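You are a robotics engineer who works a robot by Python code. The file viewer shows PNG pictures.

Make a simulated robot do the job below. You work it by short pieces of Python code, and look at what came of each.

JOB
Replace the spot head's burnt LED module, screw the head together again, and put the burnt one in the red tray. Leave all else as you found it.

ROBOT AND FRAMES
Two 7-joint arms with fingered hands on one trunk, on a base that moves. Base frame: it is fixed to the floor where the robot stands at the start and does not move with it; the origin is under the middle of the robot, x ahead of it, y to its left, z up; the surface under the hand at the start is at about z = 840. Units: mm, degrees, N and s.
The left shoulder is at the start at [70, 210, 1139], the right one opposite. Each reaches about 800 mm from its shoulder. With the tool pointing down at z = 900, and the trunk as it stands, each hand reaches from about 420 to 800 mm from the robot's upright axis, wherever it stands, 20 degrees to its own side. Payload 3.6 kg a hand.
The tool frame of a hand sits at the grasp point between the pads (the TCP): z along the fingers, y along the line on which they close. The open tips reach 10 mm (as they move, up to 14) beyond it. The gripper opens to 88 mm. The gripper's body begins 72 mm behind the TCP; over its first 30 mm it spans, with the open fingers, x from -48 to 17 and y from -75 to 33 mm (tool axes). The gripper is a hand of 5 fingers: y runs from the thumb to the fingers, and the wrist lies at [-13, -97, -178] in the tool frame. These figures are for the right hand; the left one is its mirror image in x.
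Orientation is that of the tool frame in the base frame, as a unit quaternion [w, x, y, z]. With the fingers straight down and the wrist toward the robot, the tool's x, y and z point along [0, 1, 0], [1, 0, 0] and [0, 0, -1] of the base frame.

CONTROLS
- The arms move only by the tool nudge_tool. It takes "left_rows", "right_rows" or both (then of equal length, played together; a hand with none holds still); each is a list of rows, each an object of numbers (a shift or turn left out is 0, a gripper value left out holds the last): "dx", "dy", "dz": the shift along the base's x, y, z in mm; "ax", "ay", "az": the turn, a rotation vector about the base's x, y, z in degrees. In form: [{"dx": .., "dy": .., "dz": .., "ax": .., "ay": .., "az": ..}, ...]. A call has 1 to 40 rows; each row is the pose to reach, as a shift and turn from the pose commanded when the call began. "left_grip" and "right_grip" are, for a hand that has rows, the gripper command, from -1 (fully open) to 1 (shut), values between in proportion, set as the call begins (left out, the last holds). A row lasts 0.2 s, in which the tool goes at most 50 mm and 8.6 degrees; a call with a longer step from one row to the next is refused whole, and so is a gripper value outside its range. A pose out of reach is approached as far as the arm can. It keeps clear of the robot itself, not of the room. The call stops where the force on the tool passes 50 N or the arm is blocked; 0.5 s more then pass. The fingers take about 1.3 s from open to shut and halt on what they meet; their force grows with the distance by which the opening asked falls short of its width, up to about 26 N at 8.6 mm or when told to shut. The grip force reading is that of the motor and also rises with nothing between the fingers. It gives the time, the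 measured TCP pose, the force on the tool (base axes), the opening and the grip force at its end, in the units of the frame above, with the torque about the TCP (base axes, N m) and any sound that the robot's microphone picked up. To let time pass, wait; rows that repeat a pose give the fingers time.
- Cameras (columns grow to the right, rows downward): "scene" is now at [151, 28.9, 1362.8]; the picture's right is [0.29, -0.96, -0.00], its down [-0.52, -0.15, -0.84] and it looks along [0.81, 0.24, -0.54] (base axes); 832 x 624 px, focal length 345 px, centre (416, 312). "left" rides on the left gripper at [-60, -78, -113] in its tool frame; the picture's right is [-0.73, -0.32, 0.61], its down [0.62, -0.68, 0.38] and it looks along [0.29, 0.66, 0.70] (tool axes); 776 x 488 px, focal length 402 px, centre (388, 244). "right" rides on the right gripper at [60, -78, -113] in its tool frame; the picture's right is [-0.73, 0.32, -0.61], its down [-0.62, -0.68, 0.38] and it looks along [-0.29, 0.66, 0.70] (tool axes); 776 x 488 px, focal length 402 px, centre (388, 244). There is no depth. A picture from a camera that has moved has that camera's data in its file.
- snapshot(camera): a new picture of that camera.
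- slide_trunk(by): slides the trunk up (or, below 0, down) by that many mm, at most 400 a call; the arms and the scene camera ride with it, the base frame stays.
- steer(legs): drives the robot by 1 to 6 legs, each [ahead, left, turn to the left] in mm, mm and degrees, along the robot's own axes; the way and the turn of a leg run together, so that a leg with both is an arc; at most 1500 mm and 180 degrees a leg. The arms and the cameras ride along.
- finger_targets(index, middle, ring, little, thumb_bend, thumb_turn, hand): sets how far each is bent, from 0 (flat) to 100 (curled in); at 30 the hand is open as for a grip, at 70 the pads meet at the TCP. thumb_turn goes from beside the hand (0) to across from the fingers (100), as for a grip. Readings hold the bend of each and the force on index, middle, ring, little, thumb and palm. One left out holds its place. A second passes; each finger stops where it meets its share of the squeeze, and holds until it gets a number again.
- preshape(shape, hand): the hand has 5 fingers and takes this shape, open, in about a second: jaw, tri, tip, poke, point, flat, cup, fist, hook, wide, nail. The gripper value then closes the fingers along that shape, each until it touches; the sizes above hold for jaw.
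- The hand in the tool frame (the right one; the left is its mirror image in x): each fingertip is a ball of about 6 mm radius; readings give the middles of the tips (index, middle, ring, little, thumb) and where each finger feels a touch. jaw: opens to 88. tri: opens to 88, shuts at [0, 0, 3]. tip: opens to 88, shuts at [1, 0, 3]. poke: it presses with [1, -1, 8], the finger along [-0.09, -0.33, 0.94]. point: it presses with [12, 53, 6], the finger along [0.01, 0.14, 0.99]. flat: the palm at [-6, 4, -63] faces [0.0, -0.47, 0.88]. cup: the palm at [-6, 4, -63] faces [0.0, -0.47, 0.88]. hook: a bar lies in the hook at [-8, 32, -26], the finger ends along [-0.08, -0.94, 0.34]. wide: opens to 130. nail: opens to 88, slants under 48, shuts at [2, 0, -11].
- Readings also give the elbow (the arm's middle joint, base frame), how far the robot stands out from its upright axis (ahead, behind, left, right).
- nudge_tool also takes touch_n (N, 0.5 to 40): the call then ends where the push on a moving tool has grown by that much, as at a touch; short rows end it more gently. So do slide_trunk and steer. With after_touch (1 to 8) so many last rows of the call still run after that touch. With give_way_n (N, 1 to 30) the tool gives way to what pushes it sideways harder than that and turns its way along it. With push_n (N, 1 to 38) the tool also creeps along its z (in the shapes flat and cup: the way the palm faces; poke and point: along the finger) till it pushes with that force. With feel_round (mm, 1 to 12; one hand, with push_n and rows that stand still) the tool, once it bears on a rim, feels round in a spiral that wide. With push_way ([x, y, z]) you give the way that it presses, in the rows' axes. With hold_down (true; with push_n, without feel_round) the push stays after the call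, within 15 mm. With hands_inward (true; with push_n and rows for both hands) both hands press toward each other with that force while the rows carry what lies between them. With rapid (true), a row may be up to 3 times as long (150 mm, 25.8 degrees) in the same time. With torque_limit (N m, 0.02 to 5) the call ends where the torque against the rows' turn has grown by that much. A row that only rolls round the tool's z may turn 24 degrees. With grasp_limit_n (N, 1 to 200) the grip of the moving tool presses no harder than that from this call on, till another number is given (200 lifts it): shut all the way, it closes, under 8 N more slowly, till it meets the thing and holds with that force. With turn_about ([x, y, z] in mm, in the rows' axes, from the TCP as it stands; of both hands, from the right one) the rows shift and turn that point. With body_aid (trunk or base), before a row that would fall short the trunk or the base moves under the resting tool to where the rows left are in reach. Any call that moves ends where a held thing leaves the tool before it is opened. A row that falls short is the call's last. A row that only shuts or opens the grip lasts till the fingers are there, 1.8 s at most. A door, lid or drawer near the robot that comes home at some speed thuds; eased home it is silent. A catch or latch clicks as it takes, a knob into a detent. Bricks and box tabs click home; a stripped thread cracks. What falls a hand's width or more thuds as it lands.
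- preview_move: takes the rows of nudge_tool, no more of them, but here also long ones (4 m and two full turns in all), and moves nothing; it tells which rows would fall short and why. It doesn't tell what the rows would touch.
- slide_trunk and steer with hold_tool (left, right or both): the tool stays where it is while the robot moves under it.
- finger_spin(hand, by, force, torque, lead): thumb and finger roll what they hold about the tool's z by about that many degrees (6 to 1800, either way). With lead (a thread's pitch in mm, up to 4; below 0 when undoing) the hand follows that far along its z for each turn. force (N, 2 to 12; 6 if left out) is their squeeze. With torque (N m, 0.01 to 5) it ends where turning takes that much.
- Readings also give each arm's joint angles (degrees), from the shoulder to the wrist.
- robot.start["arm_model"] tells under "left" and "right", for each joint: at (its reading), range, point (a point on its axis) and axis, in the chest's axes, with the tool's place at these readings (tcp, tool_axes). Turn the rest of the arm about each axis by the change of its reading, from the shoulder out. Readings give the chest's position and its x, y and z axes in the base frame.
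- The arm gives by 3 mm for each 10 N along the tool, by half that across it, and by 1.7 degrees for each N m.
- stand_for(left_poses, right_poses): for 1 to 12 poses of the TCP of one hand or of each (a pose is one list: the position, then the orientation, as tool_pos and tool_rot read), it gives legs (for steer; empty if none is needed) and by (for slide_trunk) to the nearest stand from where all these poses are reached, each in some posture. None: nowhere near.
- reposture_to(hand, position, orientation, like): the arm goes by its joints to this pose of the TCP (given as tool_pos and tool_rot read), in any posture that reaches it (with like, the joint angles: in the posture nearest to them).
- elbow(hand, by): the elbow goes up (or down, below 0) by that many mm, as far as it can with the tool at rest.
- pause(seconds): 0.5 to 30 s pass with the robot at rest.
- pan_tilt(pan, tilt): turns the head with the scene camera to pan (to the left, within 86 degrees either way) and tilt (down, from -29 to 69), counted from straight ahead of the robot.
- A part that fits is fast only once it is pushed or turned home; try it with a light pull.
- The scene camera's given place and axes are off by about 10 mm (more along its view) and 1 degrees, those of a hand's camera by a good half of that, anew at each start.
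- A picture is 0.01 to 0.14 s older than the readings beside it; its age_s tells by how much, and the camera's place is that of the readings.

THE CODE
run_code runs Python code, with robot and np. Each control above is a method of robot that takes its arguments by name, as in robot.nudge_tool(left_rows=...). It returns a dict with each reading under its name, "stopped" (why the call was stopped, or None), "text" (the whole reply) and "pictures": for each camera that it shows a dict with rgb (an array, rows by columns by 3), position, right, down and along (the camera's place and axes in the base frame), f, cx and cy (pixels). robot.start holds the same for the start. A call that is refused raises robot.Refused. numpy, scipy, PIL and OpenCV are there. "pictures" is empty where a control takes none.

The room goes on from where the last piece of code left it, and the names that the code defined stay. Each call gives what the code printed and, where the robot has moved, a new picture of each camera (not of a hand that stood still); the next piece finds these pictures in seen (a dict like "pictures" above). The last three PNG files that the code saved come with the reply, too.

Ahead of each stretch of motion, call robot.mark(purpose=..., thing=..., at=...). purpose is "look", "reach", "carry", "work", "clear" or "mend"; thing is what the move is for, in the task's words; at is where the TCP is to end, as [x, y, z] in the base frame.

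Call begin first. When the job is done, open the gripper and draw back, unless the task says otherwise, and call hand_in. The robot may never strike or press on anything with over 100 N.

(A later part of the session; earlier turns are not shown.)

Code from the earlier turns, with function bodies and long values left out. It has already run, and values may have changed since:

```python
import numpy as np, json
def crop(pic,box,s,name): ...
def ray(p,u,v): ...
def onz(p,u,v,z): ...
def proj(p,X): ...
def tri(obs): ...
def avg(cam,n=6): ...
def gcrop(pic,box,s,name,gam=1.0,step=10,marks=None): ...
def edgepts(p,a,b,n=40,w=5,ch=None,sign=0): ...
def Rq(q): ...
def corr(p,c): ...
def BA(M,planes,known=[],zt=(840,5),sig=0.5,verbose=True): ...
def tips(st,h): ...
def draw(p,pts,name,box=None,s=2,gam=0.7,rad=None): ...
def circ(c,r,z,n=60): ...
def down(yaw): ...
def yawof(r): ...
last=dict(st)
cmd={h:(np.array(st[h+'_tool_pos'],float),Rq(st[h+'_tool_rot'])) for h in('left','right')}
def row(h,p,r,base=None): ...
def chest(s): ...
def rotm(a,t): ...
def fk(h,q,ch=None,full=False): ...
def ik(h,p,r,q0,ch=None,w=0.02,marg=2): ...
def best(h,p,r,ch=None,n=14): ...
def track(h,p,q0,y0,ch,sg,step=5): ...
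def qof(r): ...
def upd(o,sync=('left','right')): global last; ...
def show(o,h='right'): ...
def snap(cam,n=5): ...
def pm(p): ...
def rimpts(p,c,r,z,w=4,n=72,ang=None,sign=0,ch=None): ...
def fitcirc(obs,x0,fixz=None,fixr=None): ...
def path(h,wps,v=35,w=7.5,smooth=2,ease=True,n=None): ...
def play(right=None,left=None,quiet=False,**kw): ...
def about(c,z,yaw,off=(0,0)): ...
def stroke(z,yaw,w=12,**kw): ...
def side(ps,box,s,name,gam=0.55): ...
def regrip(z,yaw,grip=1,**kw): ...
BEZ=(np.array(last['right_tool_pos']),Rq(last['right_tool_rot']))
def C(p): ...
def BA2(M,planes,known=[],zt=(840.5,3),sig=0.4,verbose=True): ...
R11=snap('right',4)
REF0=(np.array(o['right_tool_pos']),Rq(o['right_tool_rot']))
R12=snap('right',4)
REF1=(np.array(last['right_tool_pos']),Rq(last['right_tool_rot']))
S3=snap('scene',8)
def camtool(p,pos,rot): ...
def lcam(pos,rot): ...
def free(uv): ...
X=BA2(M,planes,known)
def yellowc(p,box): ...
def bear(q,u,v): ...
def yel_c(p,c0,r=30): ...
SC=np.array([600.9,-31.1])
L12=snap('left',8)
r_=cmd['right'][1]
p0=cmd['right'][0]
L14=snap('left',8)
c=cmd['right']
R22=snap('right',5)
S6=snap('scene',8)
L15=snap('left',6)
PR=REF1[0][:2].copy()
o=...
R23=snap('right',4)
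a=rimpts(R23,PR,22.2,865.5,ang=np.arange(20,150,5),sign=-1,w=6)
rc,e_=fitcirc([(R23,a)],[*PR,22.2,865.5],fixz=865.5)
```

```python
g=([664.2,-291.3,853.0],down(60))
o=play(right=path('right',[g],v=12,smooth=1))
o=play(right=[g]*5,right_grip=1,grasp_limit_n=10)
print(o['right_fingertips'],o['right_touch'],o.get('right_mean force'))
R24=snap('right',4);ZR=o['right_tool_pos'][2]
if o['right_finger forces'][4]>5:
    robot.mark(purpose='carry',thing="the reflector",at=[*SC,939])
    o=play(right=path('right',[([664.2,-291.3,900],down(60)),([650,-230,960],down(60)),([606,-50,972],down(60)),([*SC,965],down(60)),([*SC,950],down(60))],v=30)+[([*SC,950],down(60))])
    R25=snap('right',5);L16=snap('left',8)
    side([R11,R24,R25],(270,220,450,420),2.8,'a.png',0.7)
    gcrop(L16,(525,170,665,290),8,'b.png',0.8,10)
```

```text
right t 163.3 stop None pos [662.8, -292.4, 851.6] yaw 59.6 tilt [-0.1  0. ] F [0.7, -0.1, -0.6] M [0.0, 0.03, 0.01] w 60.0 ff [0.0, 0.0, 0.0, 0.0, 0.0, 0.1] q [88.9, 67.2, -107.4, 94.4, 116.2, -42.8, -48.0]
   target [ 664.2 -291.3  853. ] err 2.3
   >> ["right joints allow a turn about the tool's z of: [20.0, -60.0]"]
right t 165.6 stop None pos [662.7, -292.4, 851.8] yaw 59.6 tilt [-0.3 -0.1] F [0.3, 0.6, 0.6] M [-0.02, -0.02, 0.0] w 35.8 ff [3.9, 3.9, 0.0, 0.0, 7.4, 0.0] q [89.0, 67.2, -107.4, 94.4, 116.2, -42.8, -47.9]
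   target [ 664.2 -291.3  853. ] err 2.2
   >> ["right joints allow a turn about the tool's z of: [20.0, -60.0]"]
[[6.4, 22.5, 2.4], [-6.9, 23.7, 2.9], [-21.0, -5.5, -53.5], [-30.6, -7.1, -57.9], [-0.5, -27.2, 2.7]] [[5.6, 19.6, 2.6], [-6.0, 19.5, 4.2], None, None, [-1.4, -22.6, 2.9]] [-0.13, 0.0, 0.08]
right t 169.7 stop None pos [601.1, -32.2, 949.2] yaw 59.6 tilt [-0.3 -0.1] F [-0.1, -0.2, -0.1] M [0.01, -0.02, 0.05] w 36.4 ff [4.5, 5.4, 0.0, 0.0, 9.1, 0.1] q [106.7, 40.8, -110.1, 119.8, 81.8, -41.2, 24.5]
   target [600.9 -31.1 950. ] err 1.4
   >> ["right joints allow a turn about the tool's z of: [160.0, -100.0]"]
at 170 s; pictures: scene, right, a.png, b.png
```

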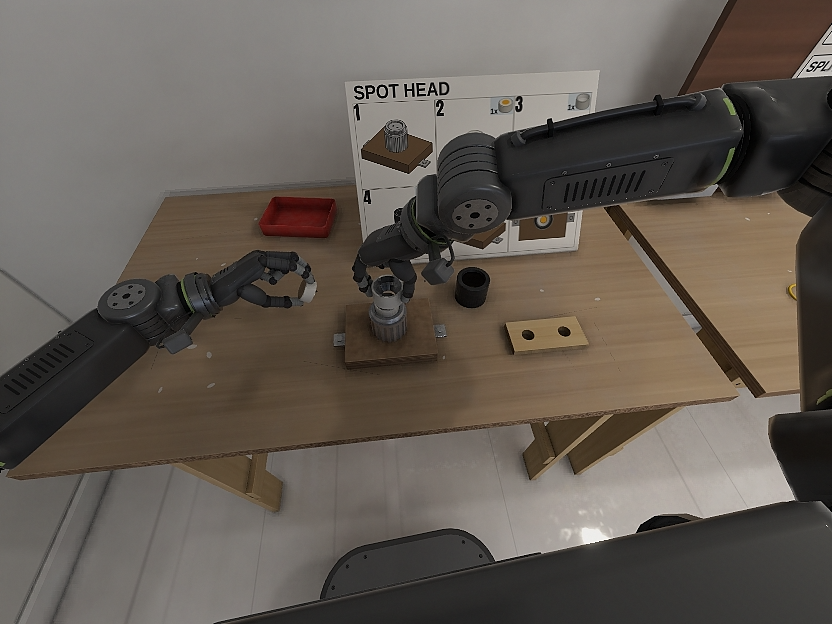

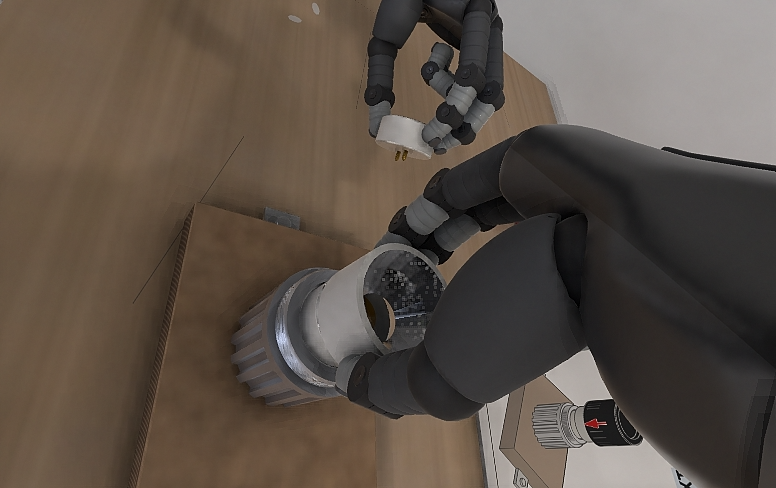

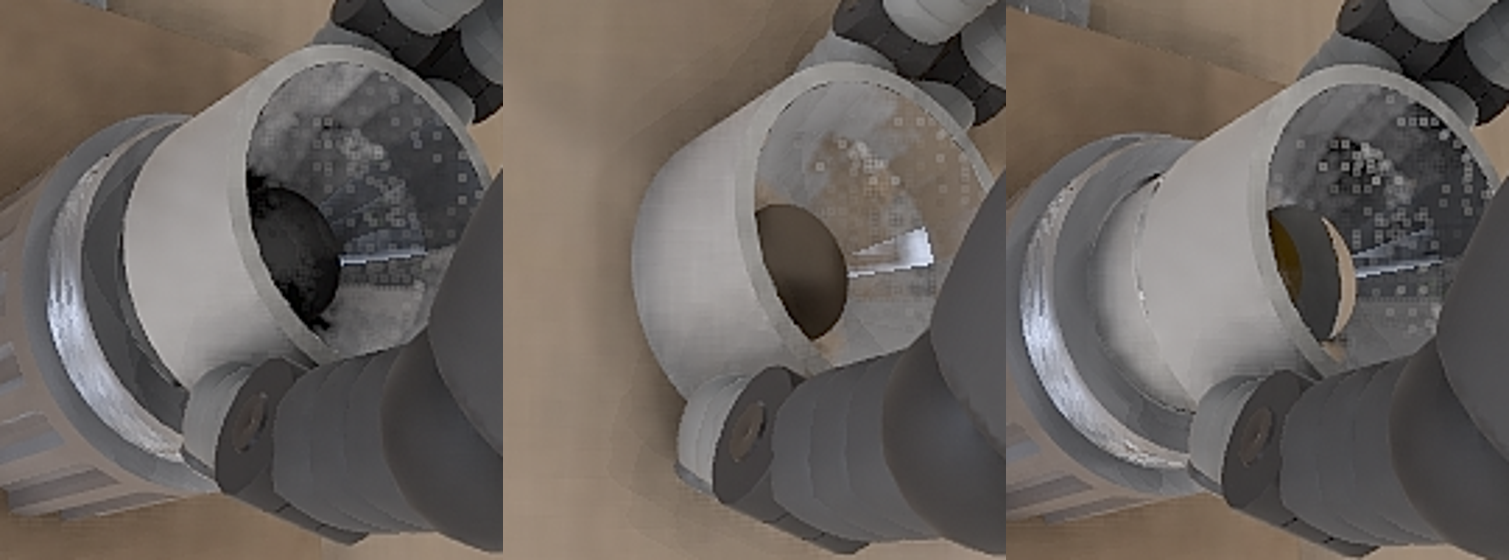

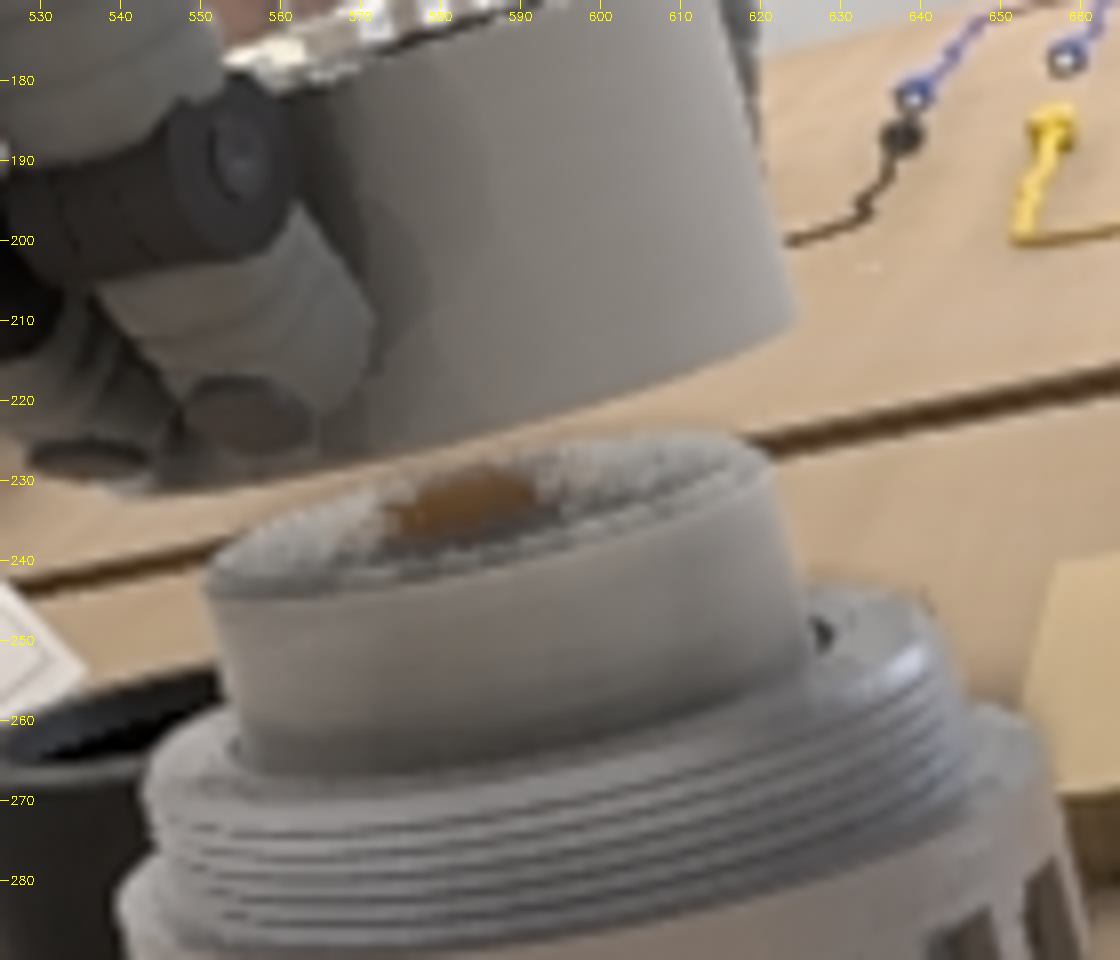

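```python
q=C(L16);D=233
bm=(bear(q,621.8,233)+bear(q,551,246))/2;br=(bear(q,624.5,208.5)+bear(q,537.8,229.5))/2
print('widths',(bear(q,551,246)-bear(q,621.8,233))*D,(bear(q,537.8,229.5)-bear(q,624.5,208.5))*D)
print('right edges',(bear(q,624.5,208.5)-bear(q,621.8,233))*D,'expected',-(21.75-17.2))
eL=(br-bm)*D;nL=np.array([-np.sin(bm),np.cos(bm)]);print('left lateral',eL,nL)
def refl_fit(p,T):
    z=T[2]+11.3
    a=rimpts(p,T[:2]+[-0.5,-1.2],19.5,z,ang=np.r_[np.arange(30,235,4)],w=6)
    return fitcirc([(p,a)],[*T[:2],19.5,z],fixz=z),a
def sink_fit(p):
    a=rimpts(p,SC,28,907.5,ang=np.r_[np.arange(100,125,3),np.arange(150,260,4)],w=4);return fitcirc([(p,a)],[*SC,28,907.5],fixz=907.5,fixr=27.9),a
T=np.array(last['right_tool_pos'])
(f1,e1),a1=refl_fit(R25,T);(s1,e2),a2=sink_fit(R25);print('now',f1,e1,s1,e2,f1[:2]-s1[:2])
(f0,e1),b1=refl_fit(R11,REF0[0]);(s0,e2),b2=sink_fit(R11);print('orig',f0,e1,s0,e2,f0[:2]-s0[:2])
gcrop(R25,(230,230,450,420),5,'a.png',0.7,20,np.vstack([a1,a2]));gcrop(R11,(230,230,450,420),5,'b.png',0.7,20,np.vstack([b1,b2]))
```

```text
widths 34.182260221356756 42.29661324891127
right edges -3.8478638117357438 expected -4.550000000000001
left lateral 0.2093127020415153 [0.99 0.16]
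now [601.05 -31.91  19.19 960.5 ] 1.5357579835666149 [601.05 -30.98  28.   907.5 ] 0.38746274059503977 [ 0.   -0.93]
orig [601.08 -31.13  20.56 950.3 ] 0.5513646971100774 [600.66 -31.58  28.   907.5 ] 0.3842147249922082 [0.42 0.45]
at 170 s; pictures: a.png, b.png
```

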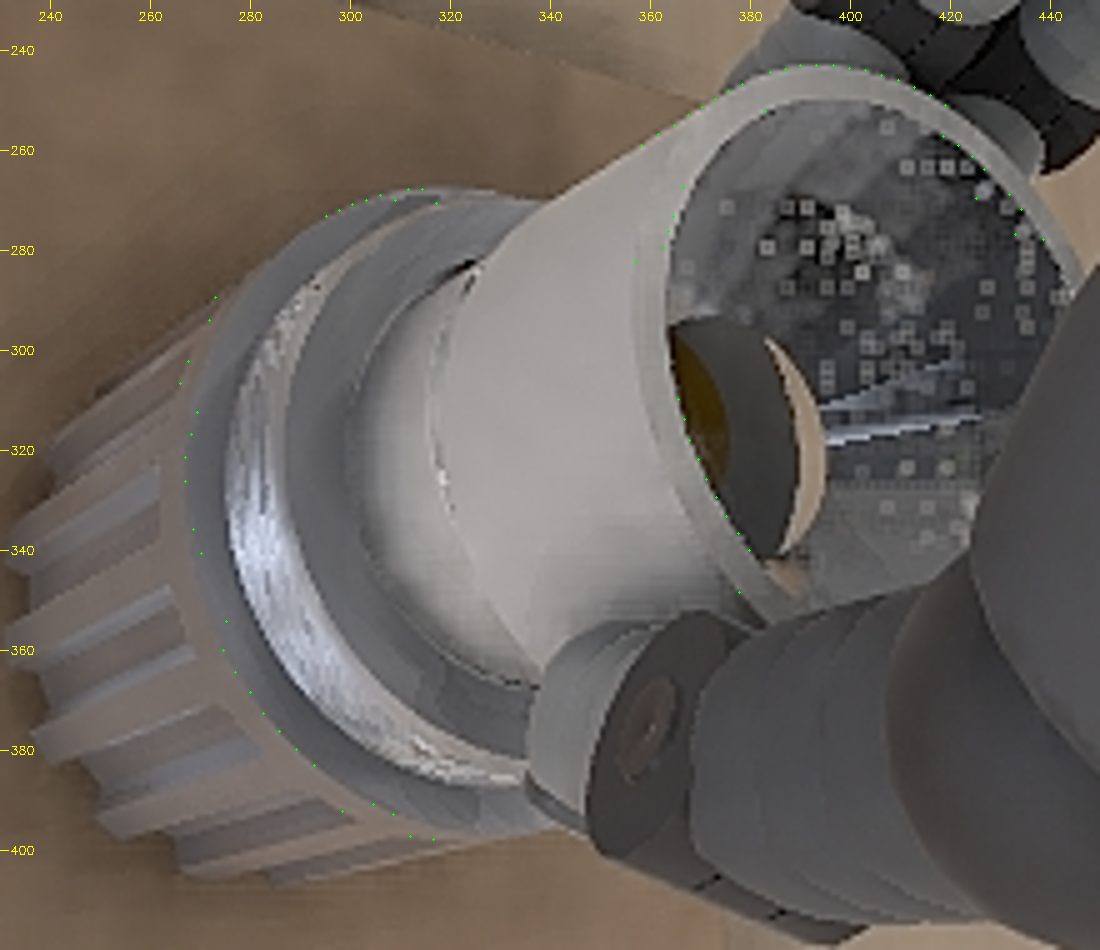

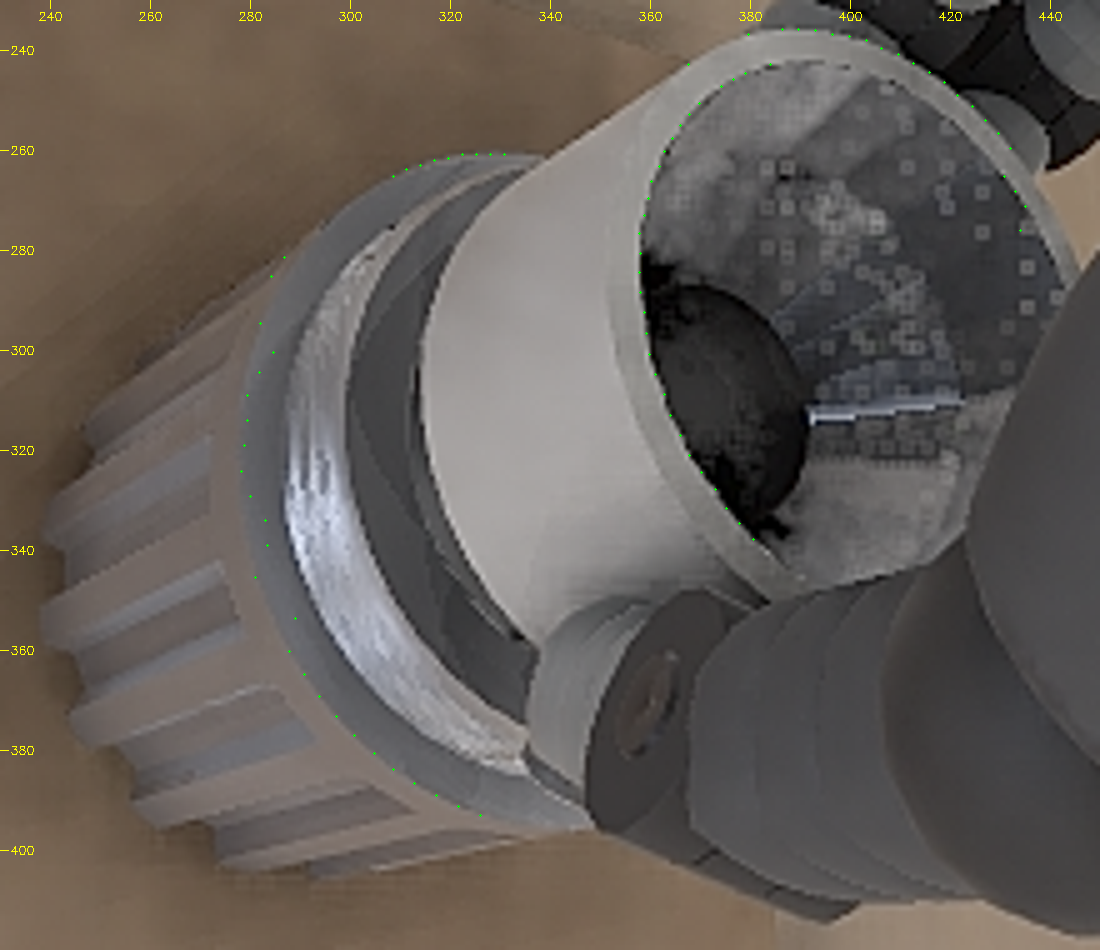

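```python
def sil(p,a,b,c0,w=3,ch=None):
    pts,_=edgepts(p,a,b,12,w,ch=ch);q=C(p);bs=np.array([bear(q,*x) for x in pts]);bb=np.median(bs);n=np.array([-np.sin(bb),np.cos(bb)])
    return (q['position'][:2]-c0)@n,n,np.std(bs)*100
def ringext(p,c0,z=907.5):
    a=rimpts(p,c0,28,z,ang=np.arange(100,116,2),w=3);P_=np.array([onz(C(p),u,v,z) for u,v in a]);return np.median(np.linalg.norm(P_[:,:2]-c0,axis=1))
print('orig',sil(R11,(342,259),(364,244.8),SC),ringext(R11,SC))
print('now ',sil(R25,(343,268.5),(366,254),SC),ringext(R25,SC))
```

```text
orig (np.float64(21.920018076819574), array([-0.62,  0.79]), np.float64(0.04774564483679686)) 27.59448475333837
now  (np.float64(18.41903228741258), array([-0.59,  0.81]), np.float64(0.05341008377129786)) 28.137524404927508
at 170 s; pictures: none, as the robot has not moved
```

```python
p0=cmd['right'][0]+[-0.8,3.9,-4.0];r_=down(60)
o=play(right=[(p0+[0.2,-1,2],r_),(p0,r_),(p0,r_)])
R26=snap('right',5);L17=snap('left',8)
print('now ',sil(R26,(343,268.5),(366,254),SC),ringext(R26,SC))
q=C(L17)
def silL(p,a,b): 
    pts,_=edgepts(p,a,b,8,4);return np.median([bear(C(p),*x) for x in pts]),pts
b1,p1=silL(L17,(622.5,204),(624.5,213));b2,p2=silL(L17,(622.5,234),(624,240));print('right edges',(b1-b2)*233)
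gcrop(L17,(525,170,665,290),8,'b.png',0.8,10,np.vstack([p1,p2]));gcrop(R26,(230,230,450,420),5,'a.png',0.7,20)
```

```text
right t 170.5 stop None pos [600.2, -27.9, 946.7] yaw 59.4 tilt [-0.2  0.1] F [-0.4, -0.2, -0.4] M [0.03, 0.02, 0.01] w 36.4 ff [4.9, 5.2, 0.1, 0.0, 9.2, 0.0] q [106.1, 40.0, -110.1, 119.6, 80.7, -41.1, 25.7]
   target [600.1 -27.2 946. ] err 1.0
   >> ["right joints allow a turn about the tool's z of: [160.0, -100.0]"]
now  (np.float64(21.599342108706583), array([-0.59,  0.81]), np.float64(0.06522914773448918)) 27.273342328336508
right edges -3.664707440193424
at 170 s; pictures: scene, right, b.png, a.png
```

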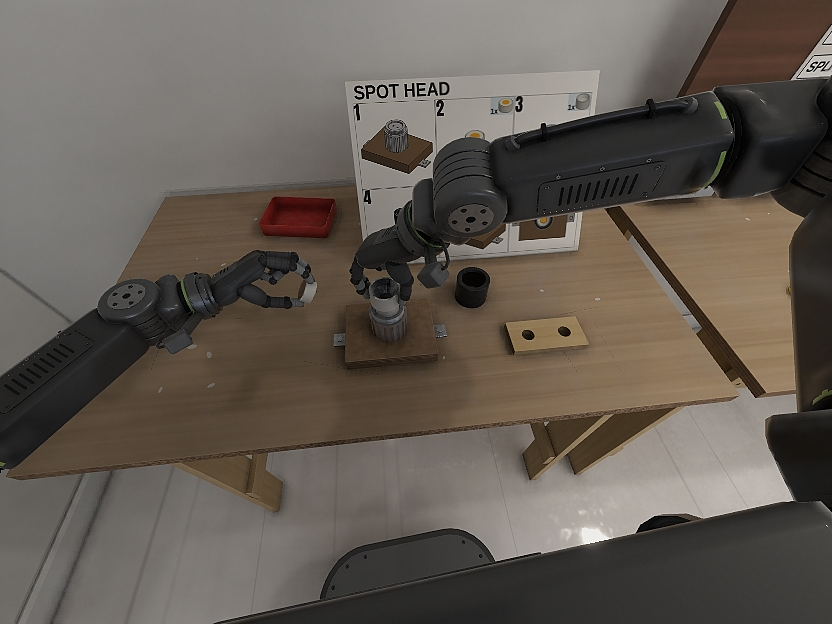

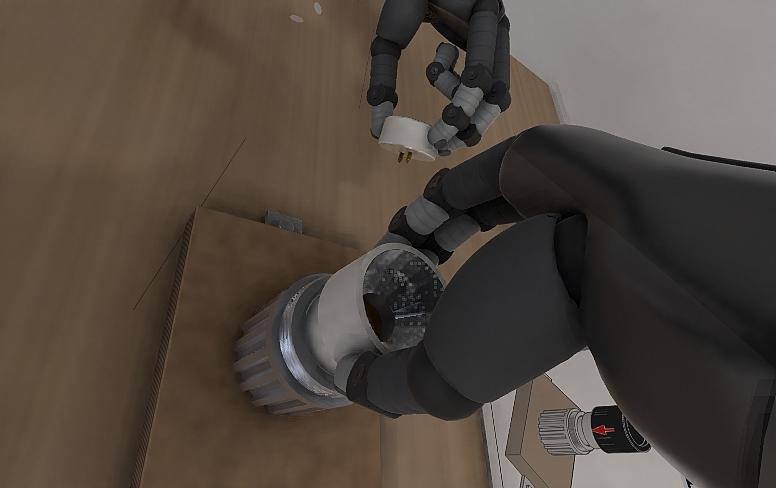

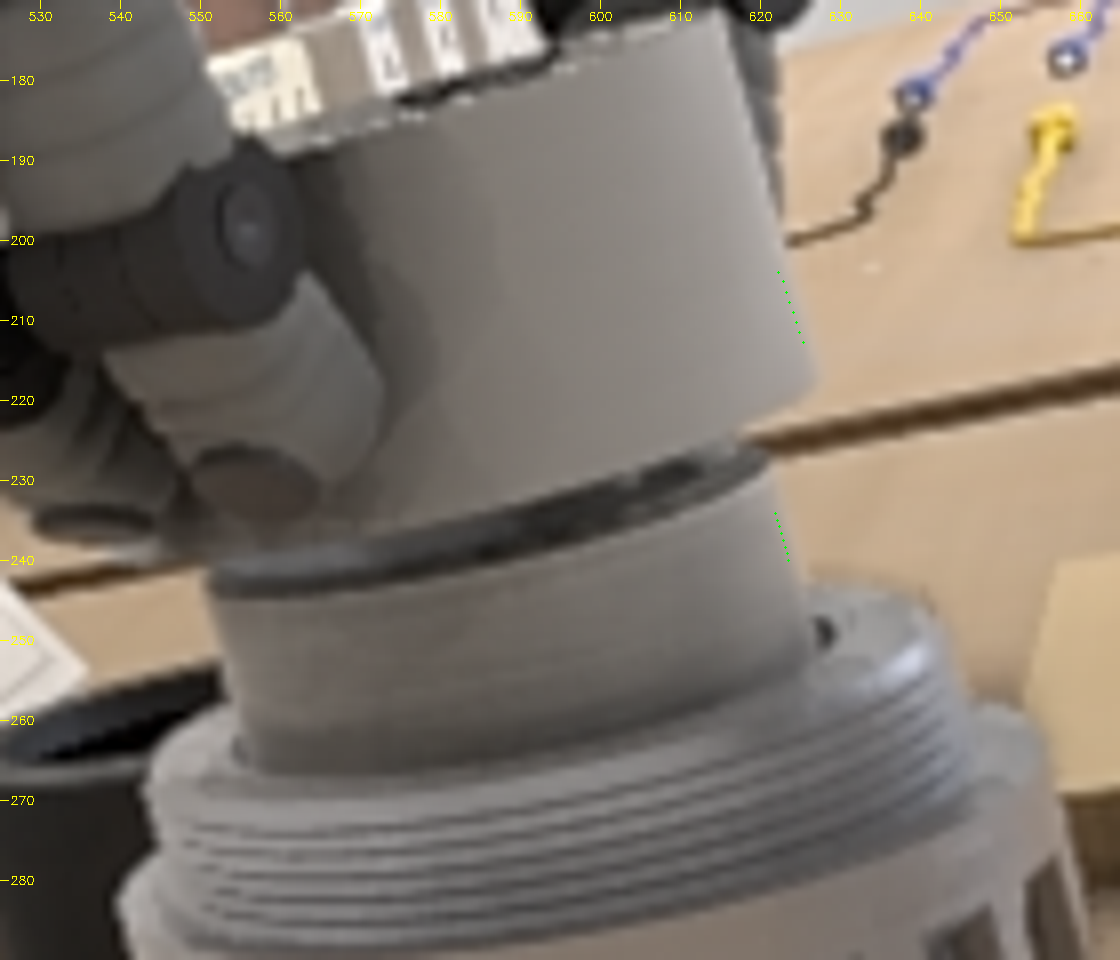

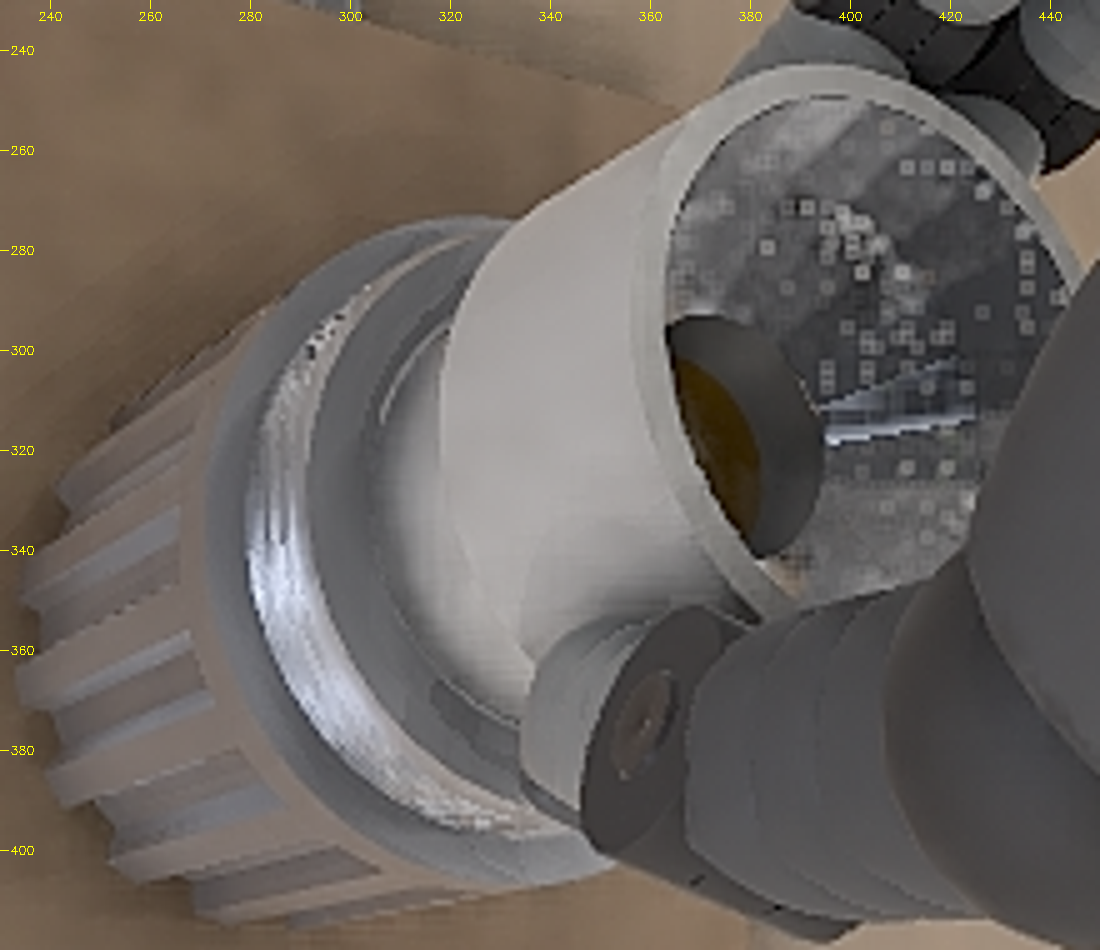

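```python
p0=cmd['right'][0]+[-0.4,-0.3,0]
o=play(right=[(p0+[0,0,-k],r_) for k in np.arange(1.2,13,1.2)],touch_n=3)
R27=snap('right',5);L18=snap('left',8)
side([R11,R27],(250,220,450,420),3.8,'a.png',0.7)
draw(L18,np.vstack([circ(SC,21.6,926),circ(SC,21.6,949.5),circ(SC,23.5,917.2)]),'b.png',(525,170,665,290),8,0.8);
```

```text
right t 172.8 stop stopped in row 9 (right hand): the force on the tool changed by as much as was asked; the commanded pose now lies on the row's line, as far along as the tool got pos [598.7, -29.5, 938.1] yaw 59.6 tilt [-0.1 -0.1] F [0.6, -0.1, 0.2] M [0.02, -0.04, -0.02] w 36.3 ff [4.5, 4.9, 0.0, 0.0, 8.7, 0.0] q [105.2, 40.1, -110.4, 119.8, 79.1, -40.7, 26.2]
   target [599.7 -27.5 934. ] err 4.7
   >> ["right joints allow a turn about the tool's z of: [160.0, -100.0]", "stopped in row 9 (right hand): the force on the tool changed by as much as was asked; the commanded pose now lies on the row's line, as far along as the tool got"]
at 173 s; pictures: scene, right, a.png, b.png
```

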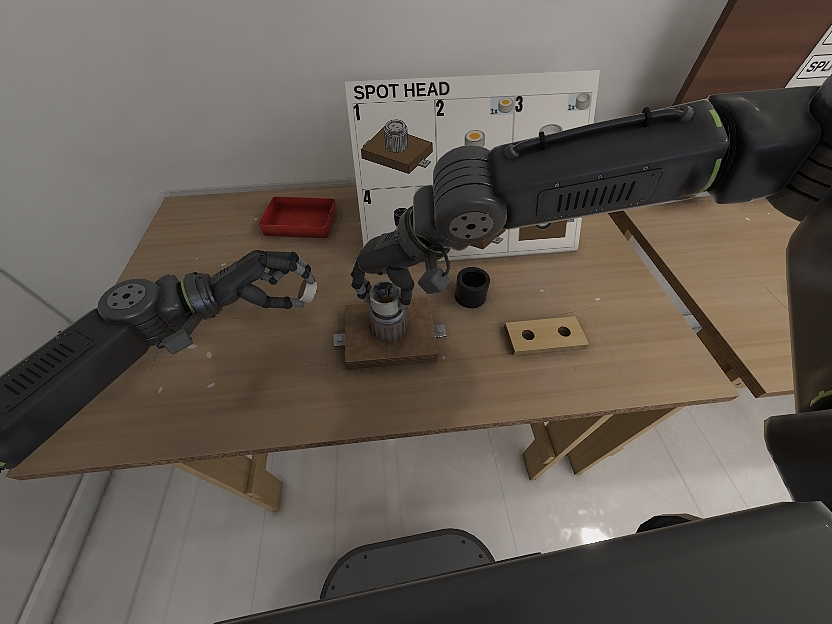

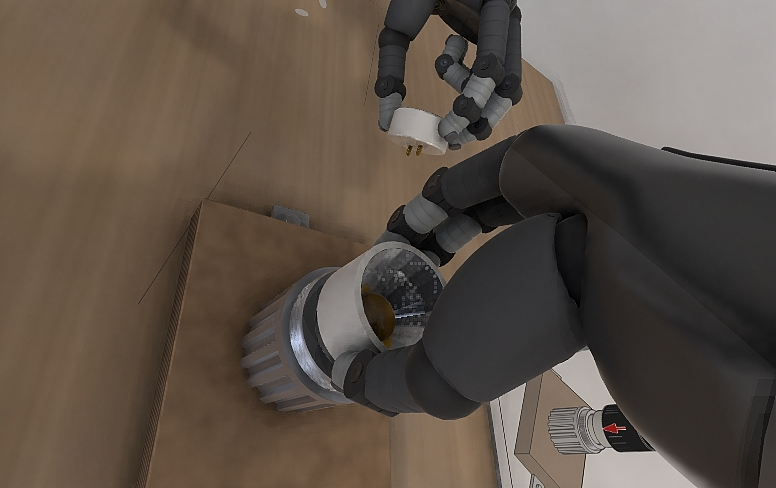

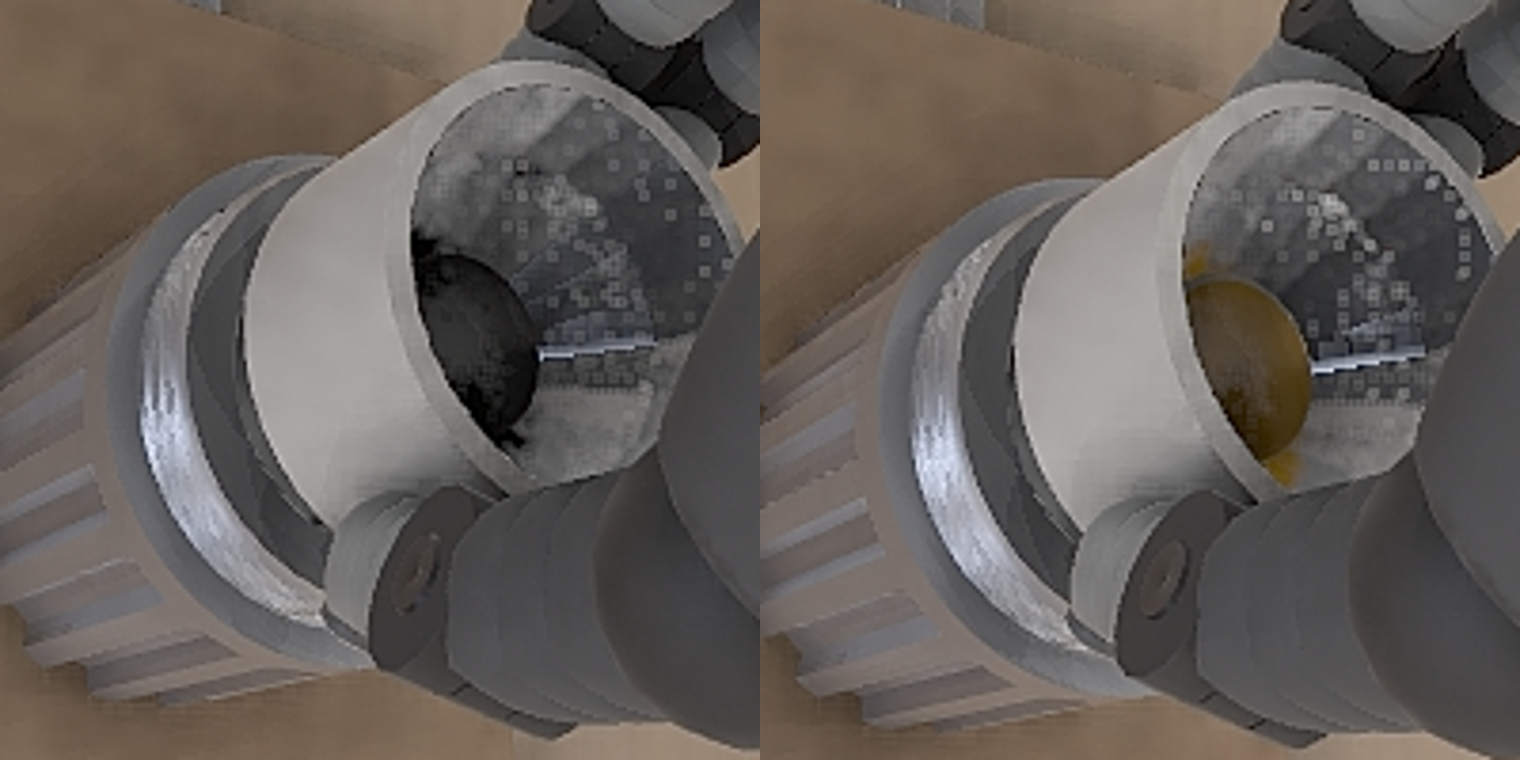

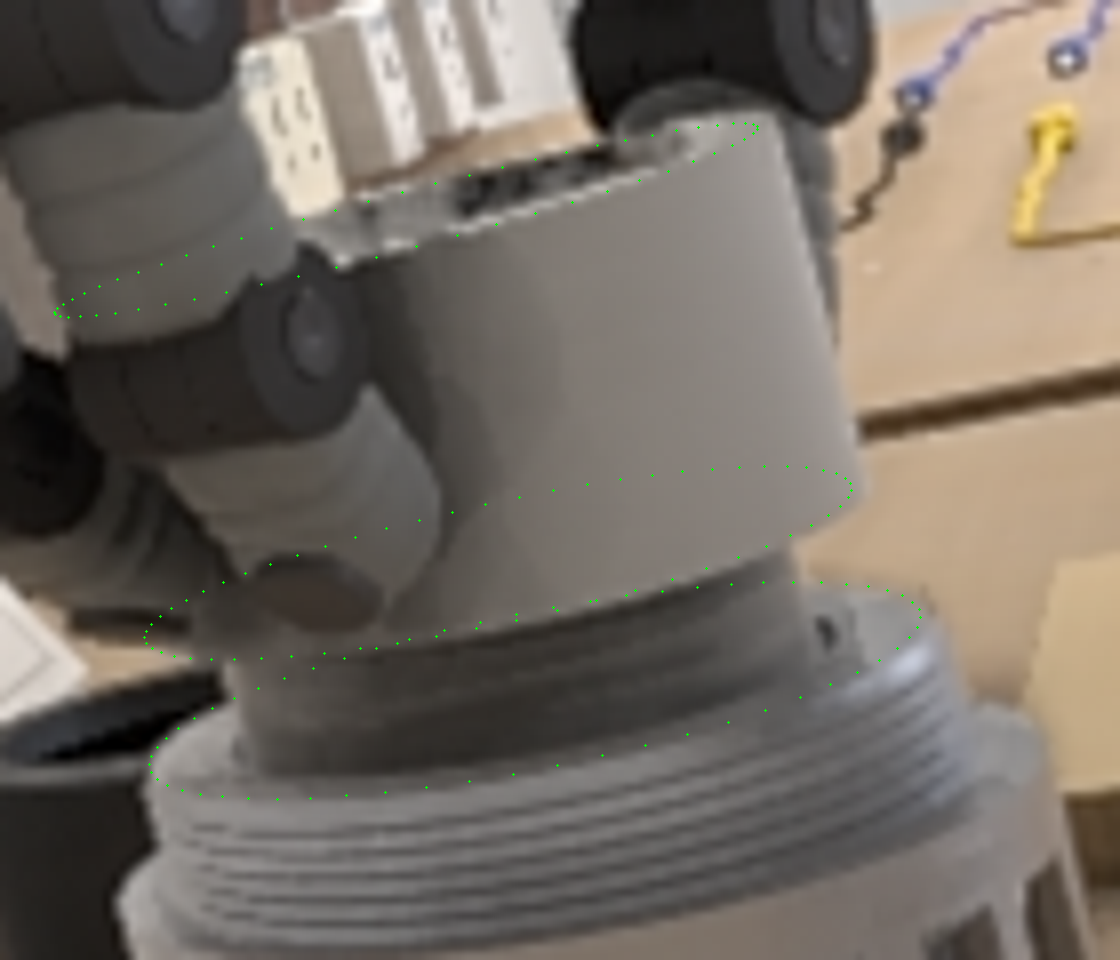

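```python
robot.mark(purpose='clear',thing="the reflector",at=[*SC,975])
c=cmd['right']
o=play(right=[c]*3,right_grip=-0.65)
PB=BEZ[0][:2].copy()
robot.mark(purpose='reach',thing="the spot head's bezel",at=[*PB,866])
o=play(right=path('right',[([*c[0][:2],978],down(60)),([620,-80,980],down(60)),([*PB,935],down(60)),([*PB,905],down(60))],v=28))
R28=snap('right',4);L19=snap('left',8)
a=rimpts(R28,PB,28,886.5,ang=np.arange(20,150,5),sign=1,w=7);rc,e_=fitcirc([(R28,a)],[*PB,28,886.5],fixz=886.5);print(rc,e_)
draw(R28,np.vstack([circ(rc,28,886.5),circ(rc,28,840.2)]),'a.png',(220,210,440,440),4,0.6)
draw(L19,np.vstack([circ(SC,21.6,926),circ(SC,21.6,949.5),circ(SC,23.5,917.2)]),'b.png',(515,170,665,290),7,0.8);
```

```text
right t 174.6 stop None pos [600.3, -27.4, 938.4] yaw 59.6 tilt [-0.1 -0.1] F [-0.5, 0.7, 0.4] M [0.0, 0.01, 0.0] w 73.7 ff [0.0, 0.0, 0.0, 0.0, 0.0, 0.0] q [105.1, 39.9, -110.4, 119.8, 79.0, -40.7, 26.4]
   target [598.7 -29.5 938.1] err 2.7
   >> ["right joints allow a turn about the tool's z of: [160.0, -100.0]"]
right t 178.1 stop None pos [664.1, -178.0, 905.5] yaw 60.1 tilt [-0.3 -0.1] F [0.5, -0.1, -0.1] M [0.01, -0.01, 0.01] w 73.8 ff [0.0, 0.0, 0.1, 0.0, 0.0, 0.1] q [98.0, 57.3, -108.9, 104.8, 103.4, -41.7, -20.0]
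   target [ 663.2 -179.9  905. ] err 2.2
   >> ["right joints allow a turn about the tool's z of: [160.0, -80.0]"]
[ 660.83 -182.75   27.92  886.5 ] 0.048598779559000174
at 178 s; pictures: scene, right, a.png, b.png
```

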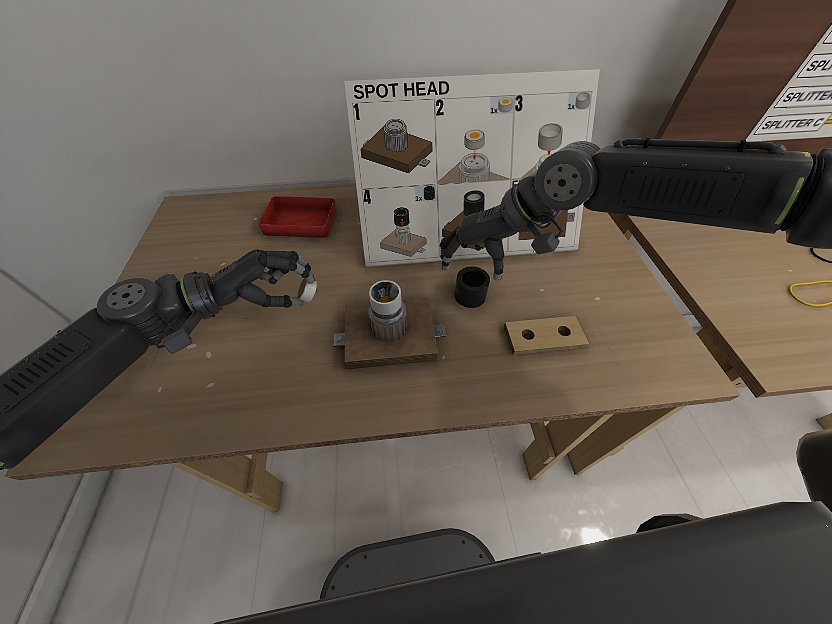

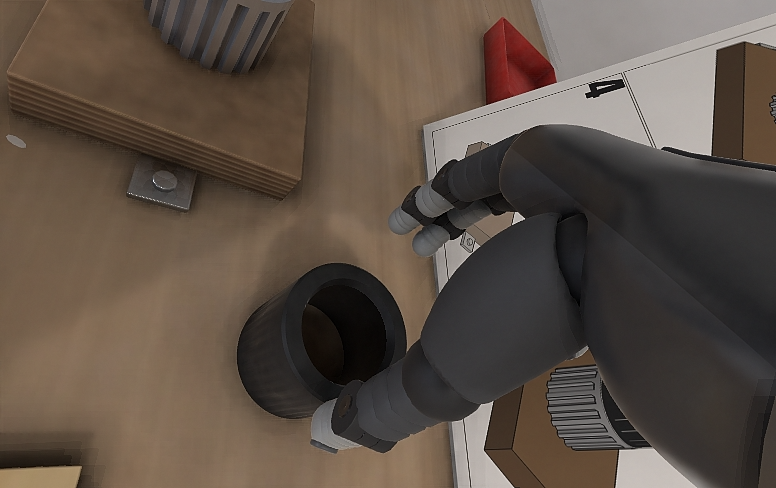

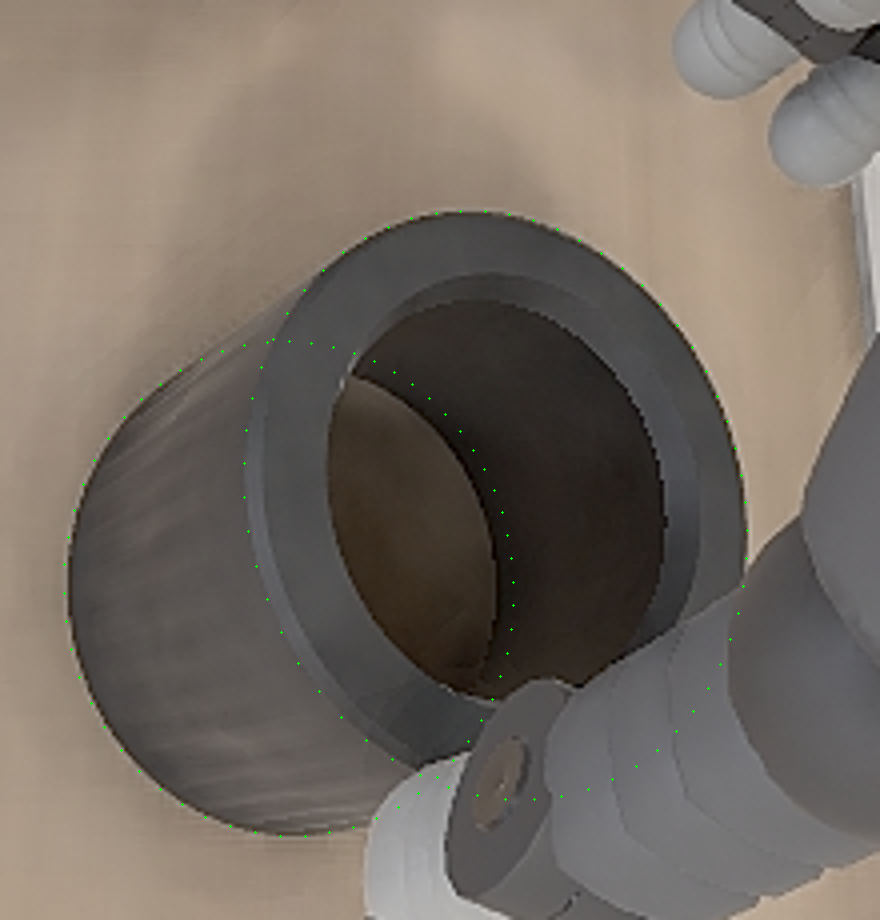

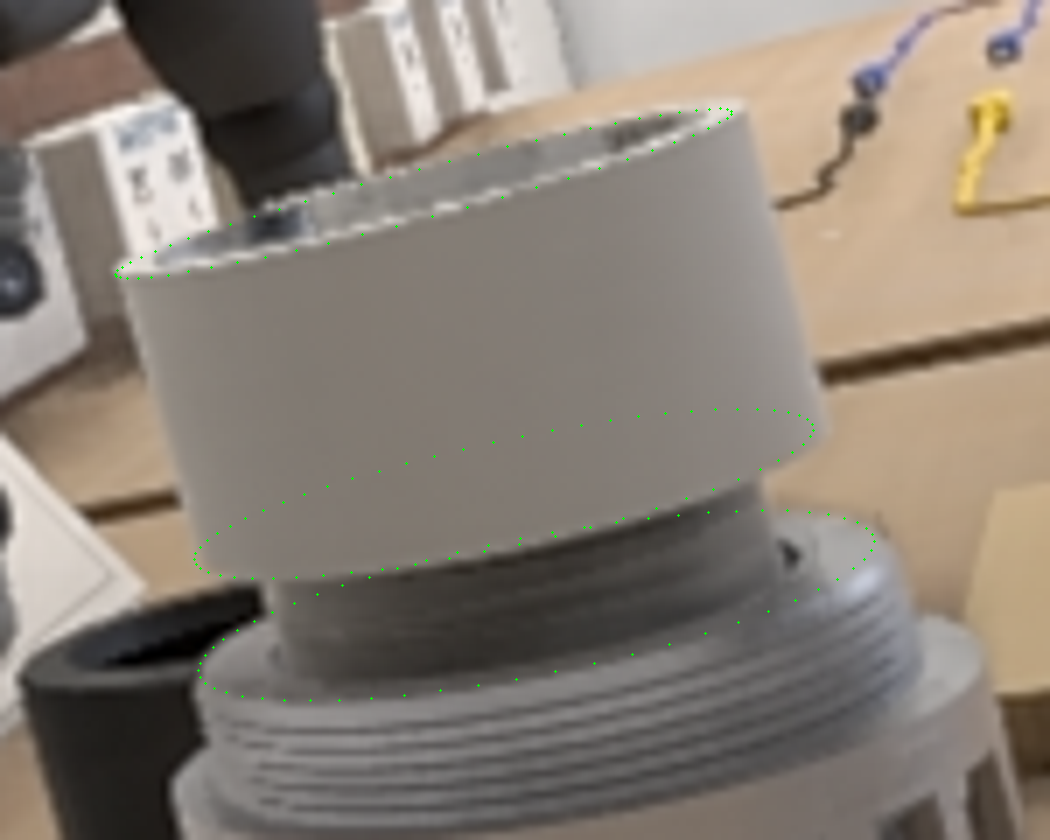

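```python
g=([661.8,-182.2,866.5],down(60))
o=play(right=path('right',[g],v=13,smooth=1))
R29=snap('right',4)
def bez_fit(p,T,z,ang):
    a=rimpts(p,T[:2],28,z,ang=ang,sign=1,w=8);return fitcirc([(p,a)],[*T[:2],28,z],fixz=z,fixr=27.95),a
T=np.array(o['right_tool_pos']);(f,e_),a=bez_fit(R29,T,840.2,np.arange(130,260,5));print(f,e_,'offset',f[:2]-T[:2])
gcrop(R29,(260,200,480,420),4,'a.png',0.6,20,a)
```

```text
right t 179.4 stop None pos [662.2, -181.6, 866.1] yaw 60.1 tilt [-0.3 -0.1] F [0.5, -0.4, 1.0] M [0.01, -0.01, 0.02] w 73.8 ff [0.0, 0.0, 0.0, 0.0, 0.1, 0.0] q [93.1, 57.0, -109.8, 103.7, 100.9, -37.6, -21.4]
   target [ 661.8 -182.2  866.5] err 0.8
   >> ["right joints allow a turn about the tool's z of: [10.0, -80.0]"]
[ 661.23 -183.13   28.    840.2 ] 0.08298983941833953 offset [-0.97 -1.53]
at 179 s; pictures: scene, right, a.png
```

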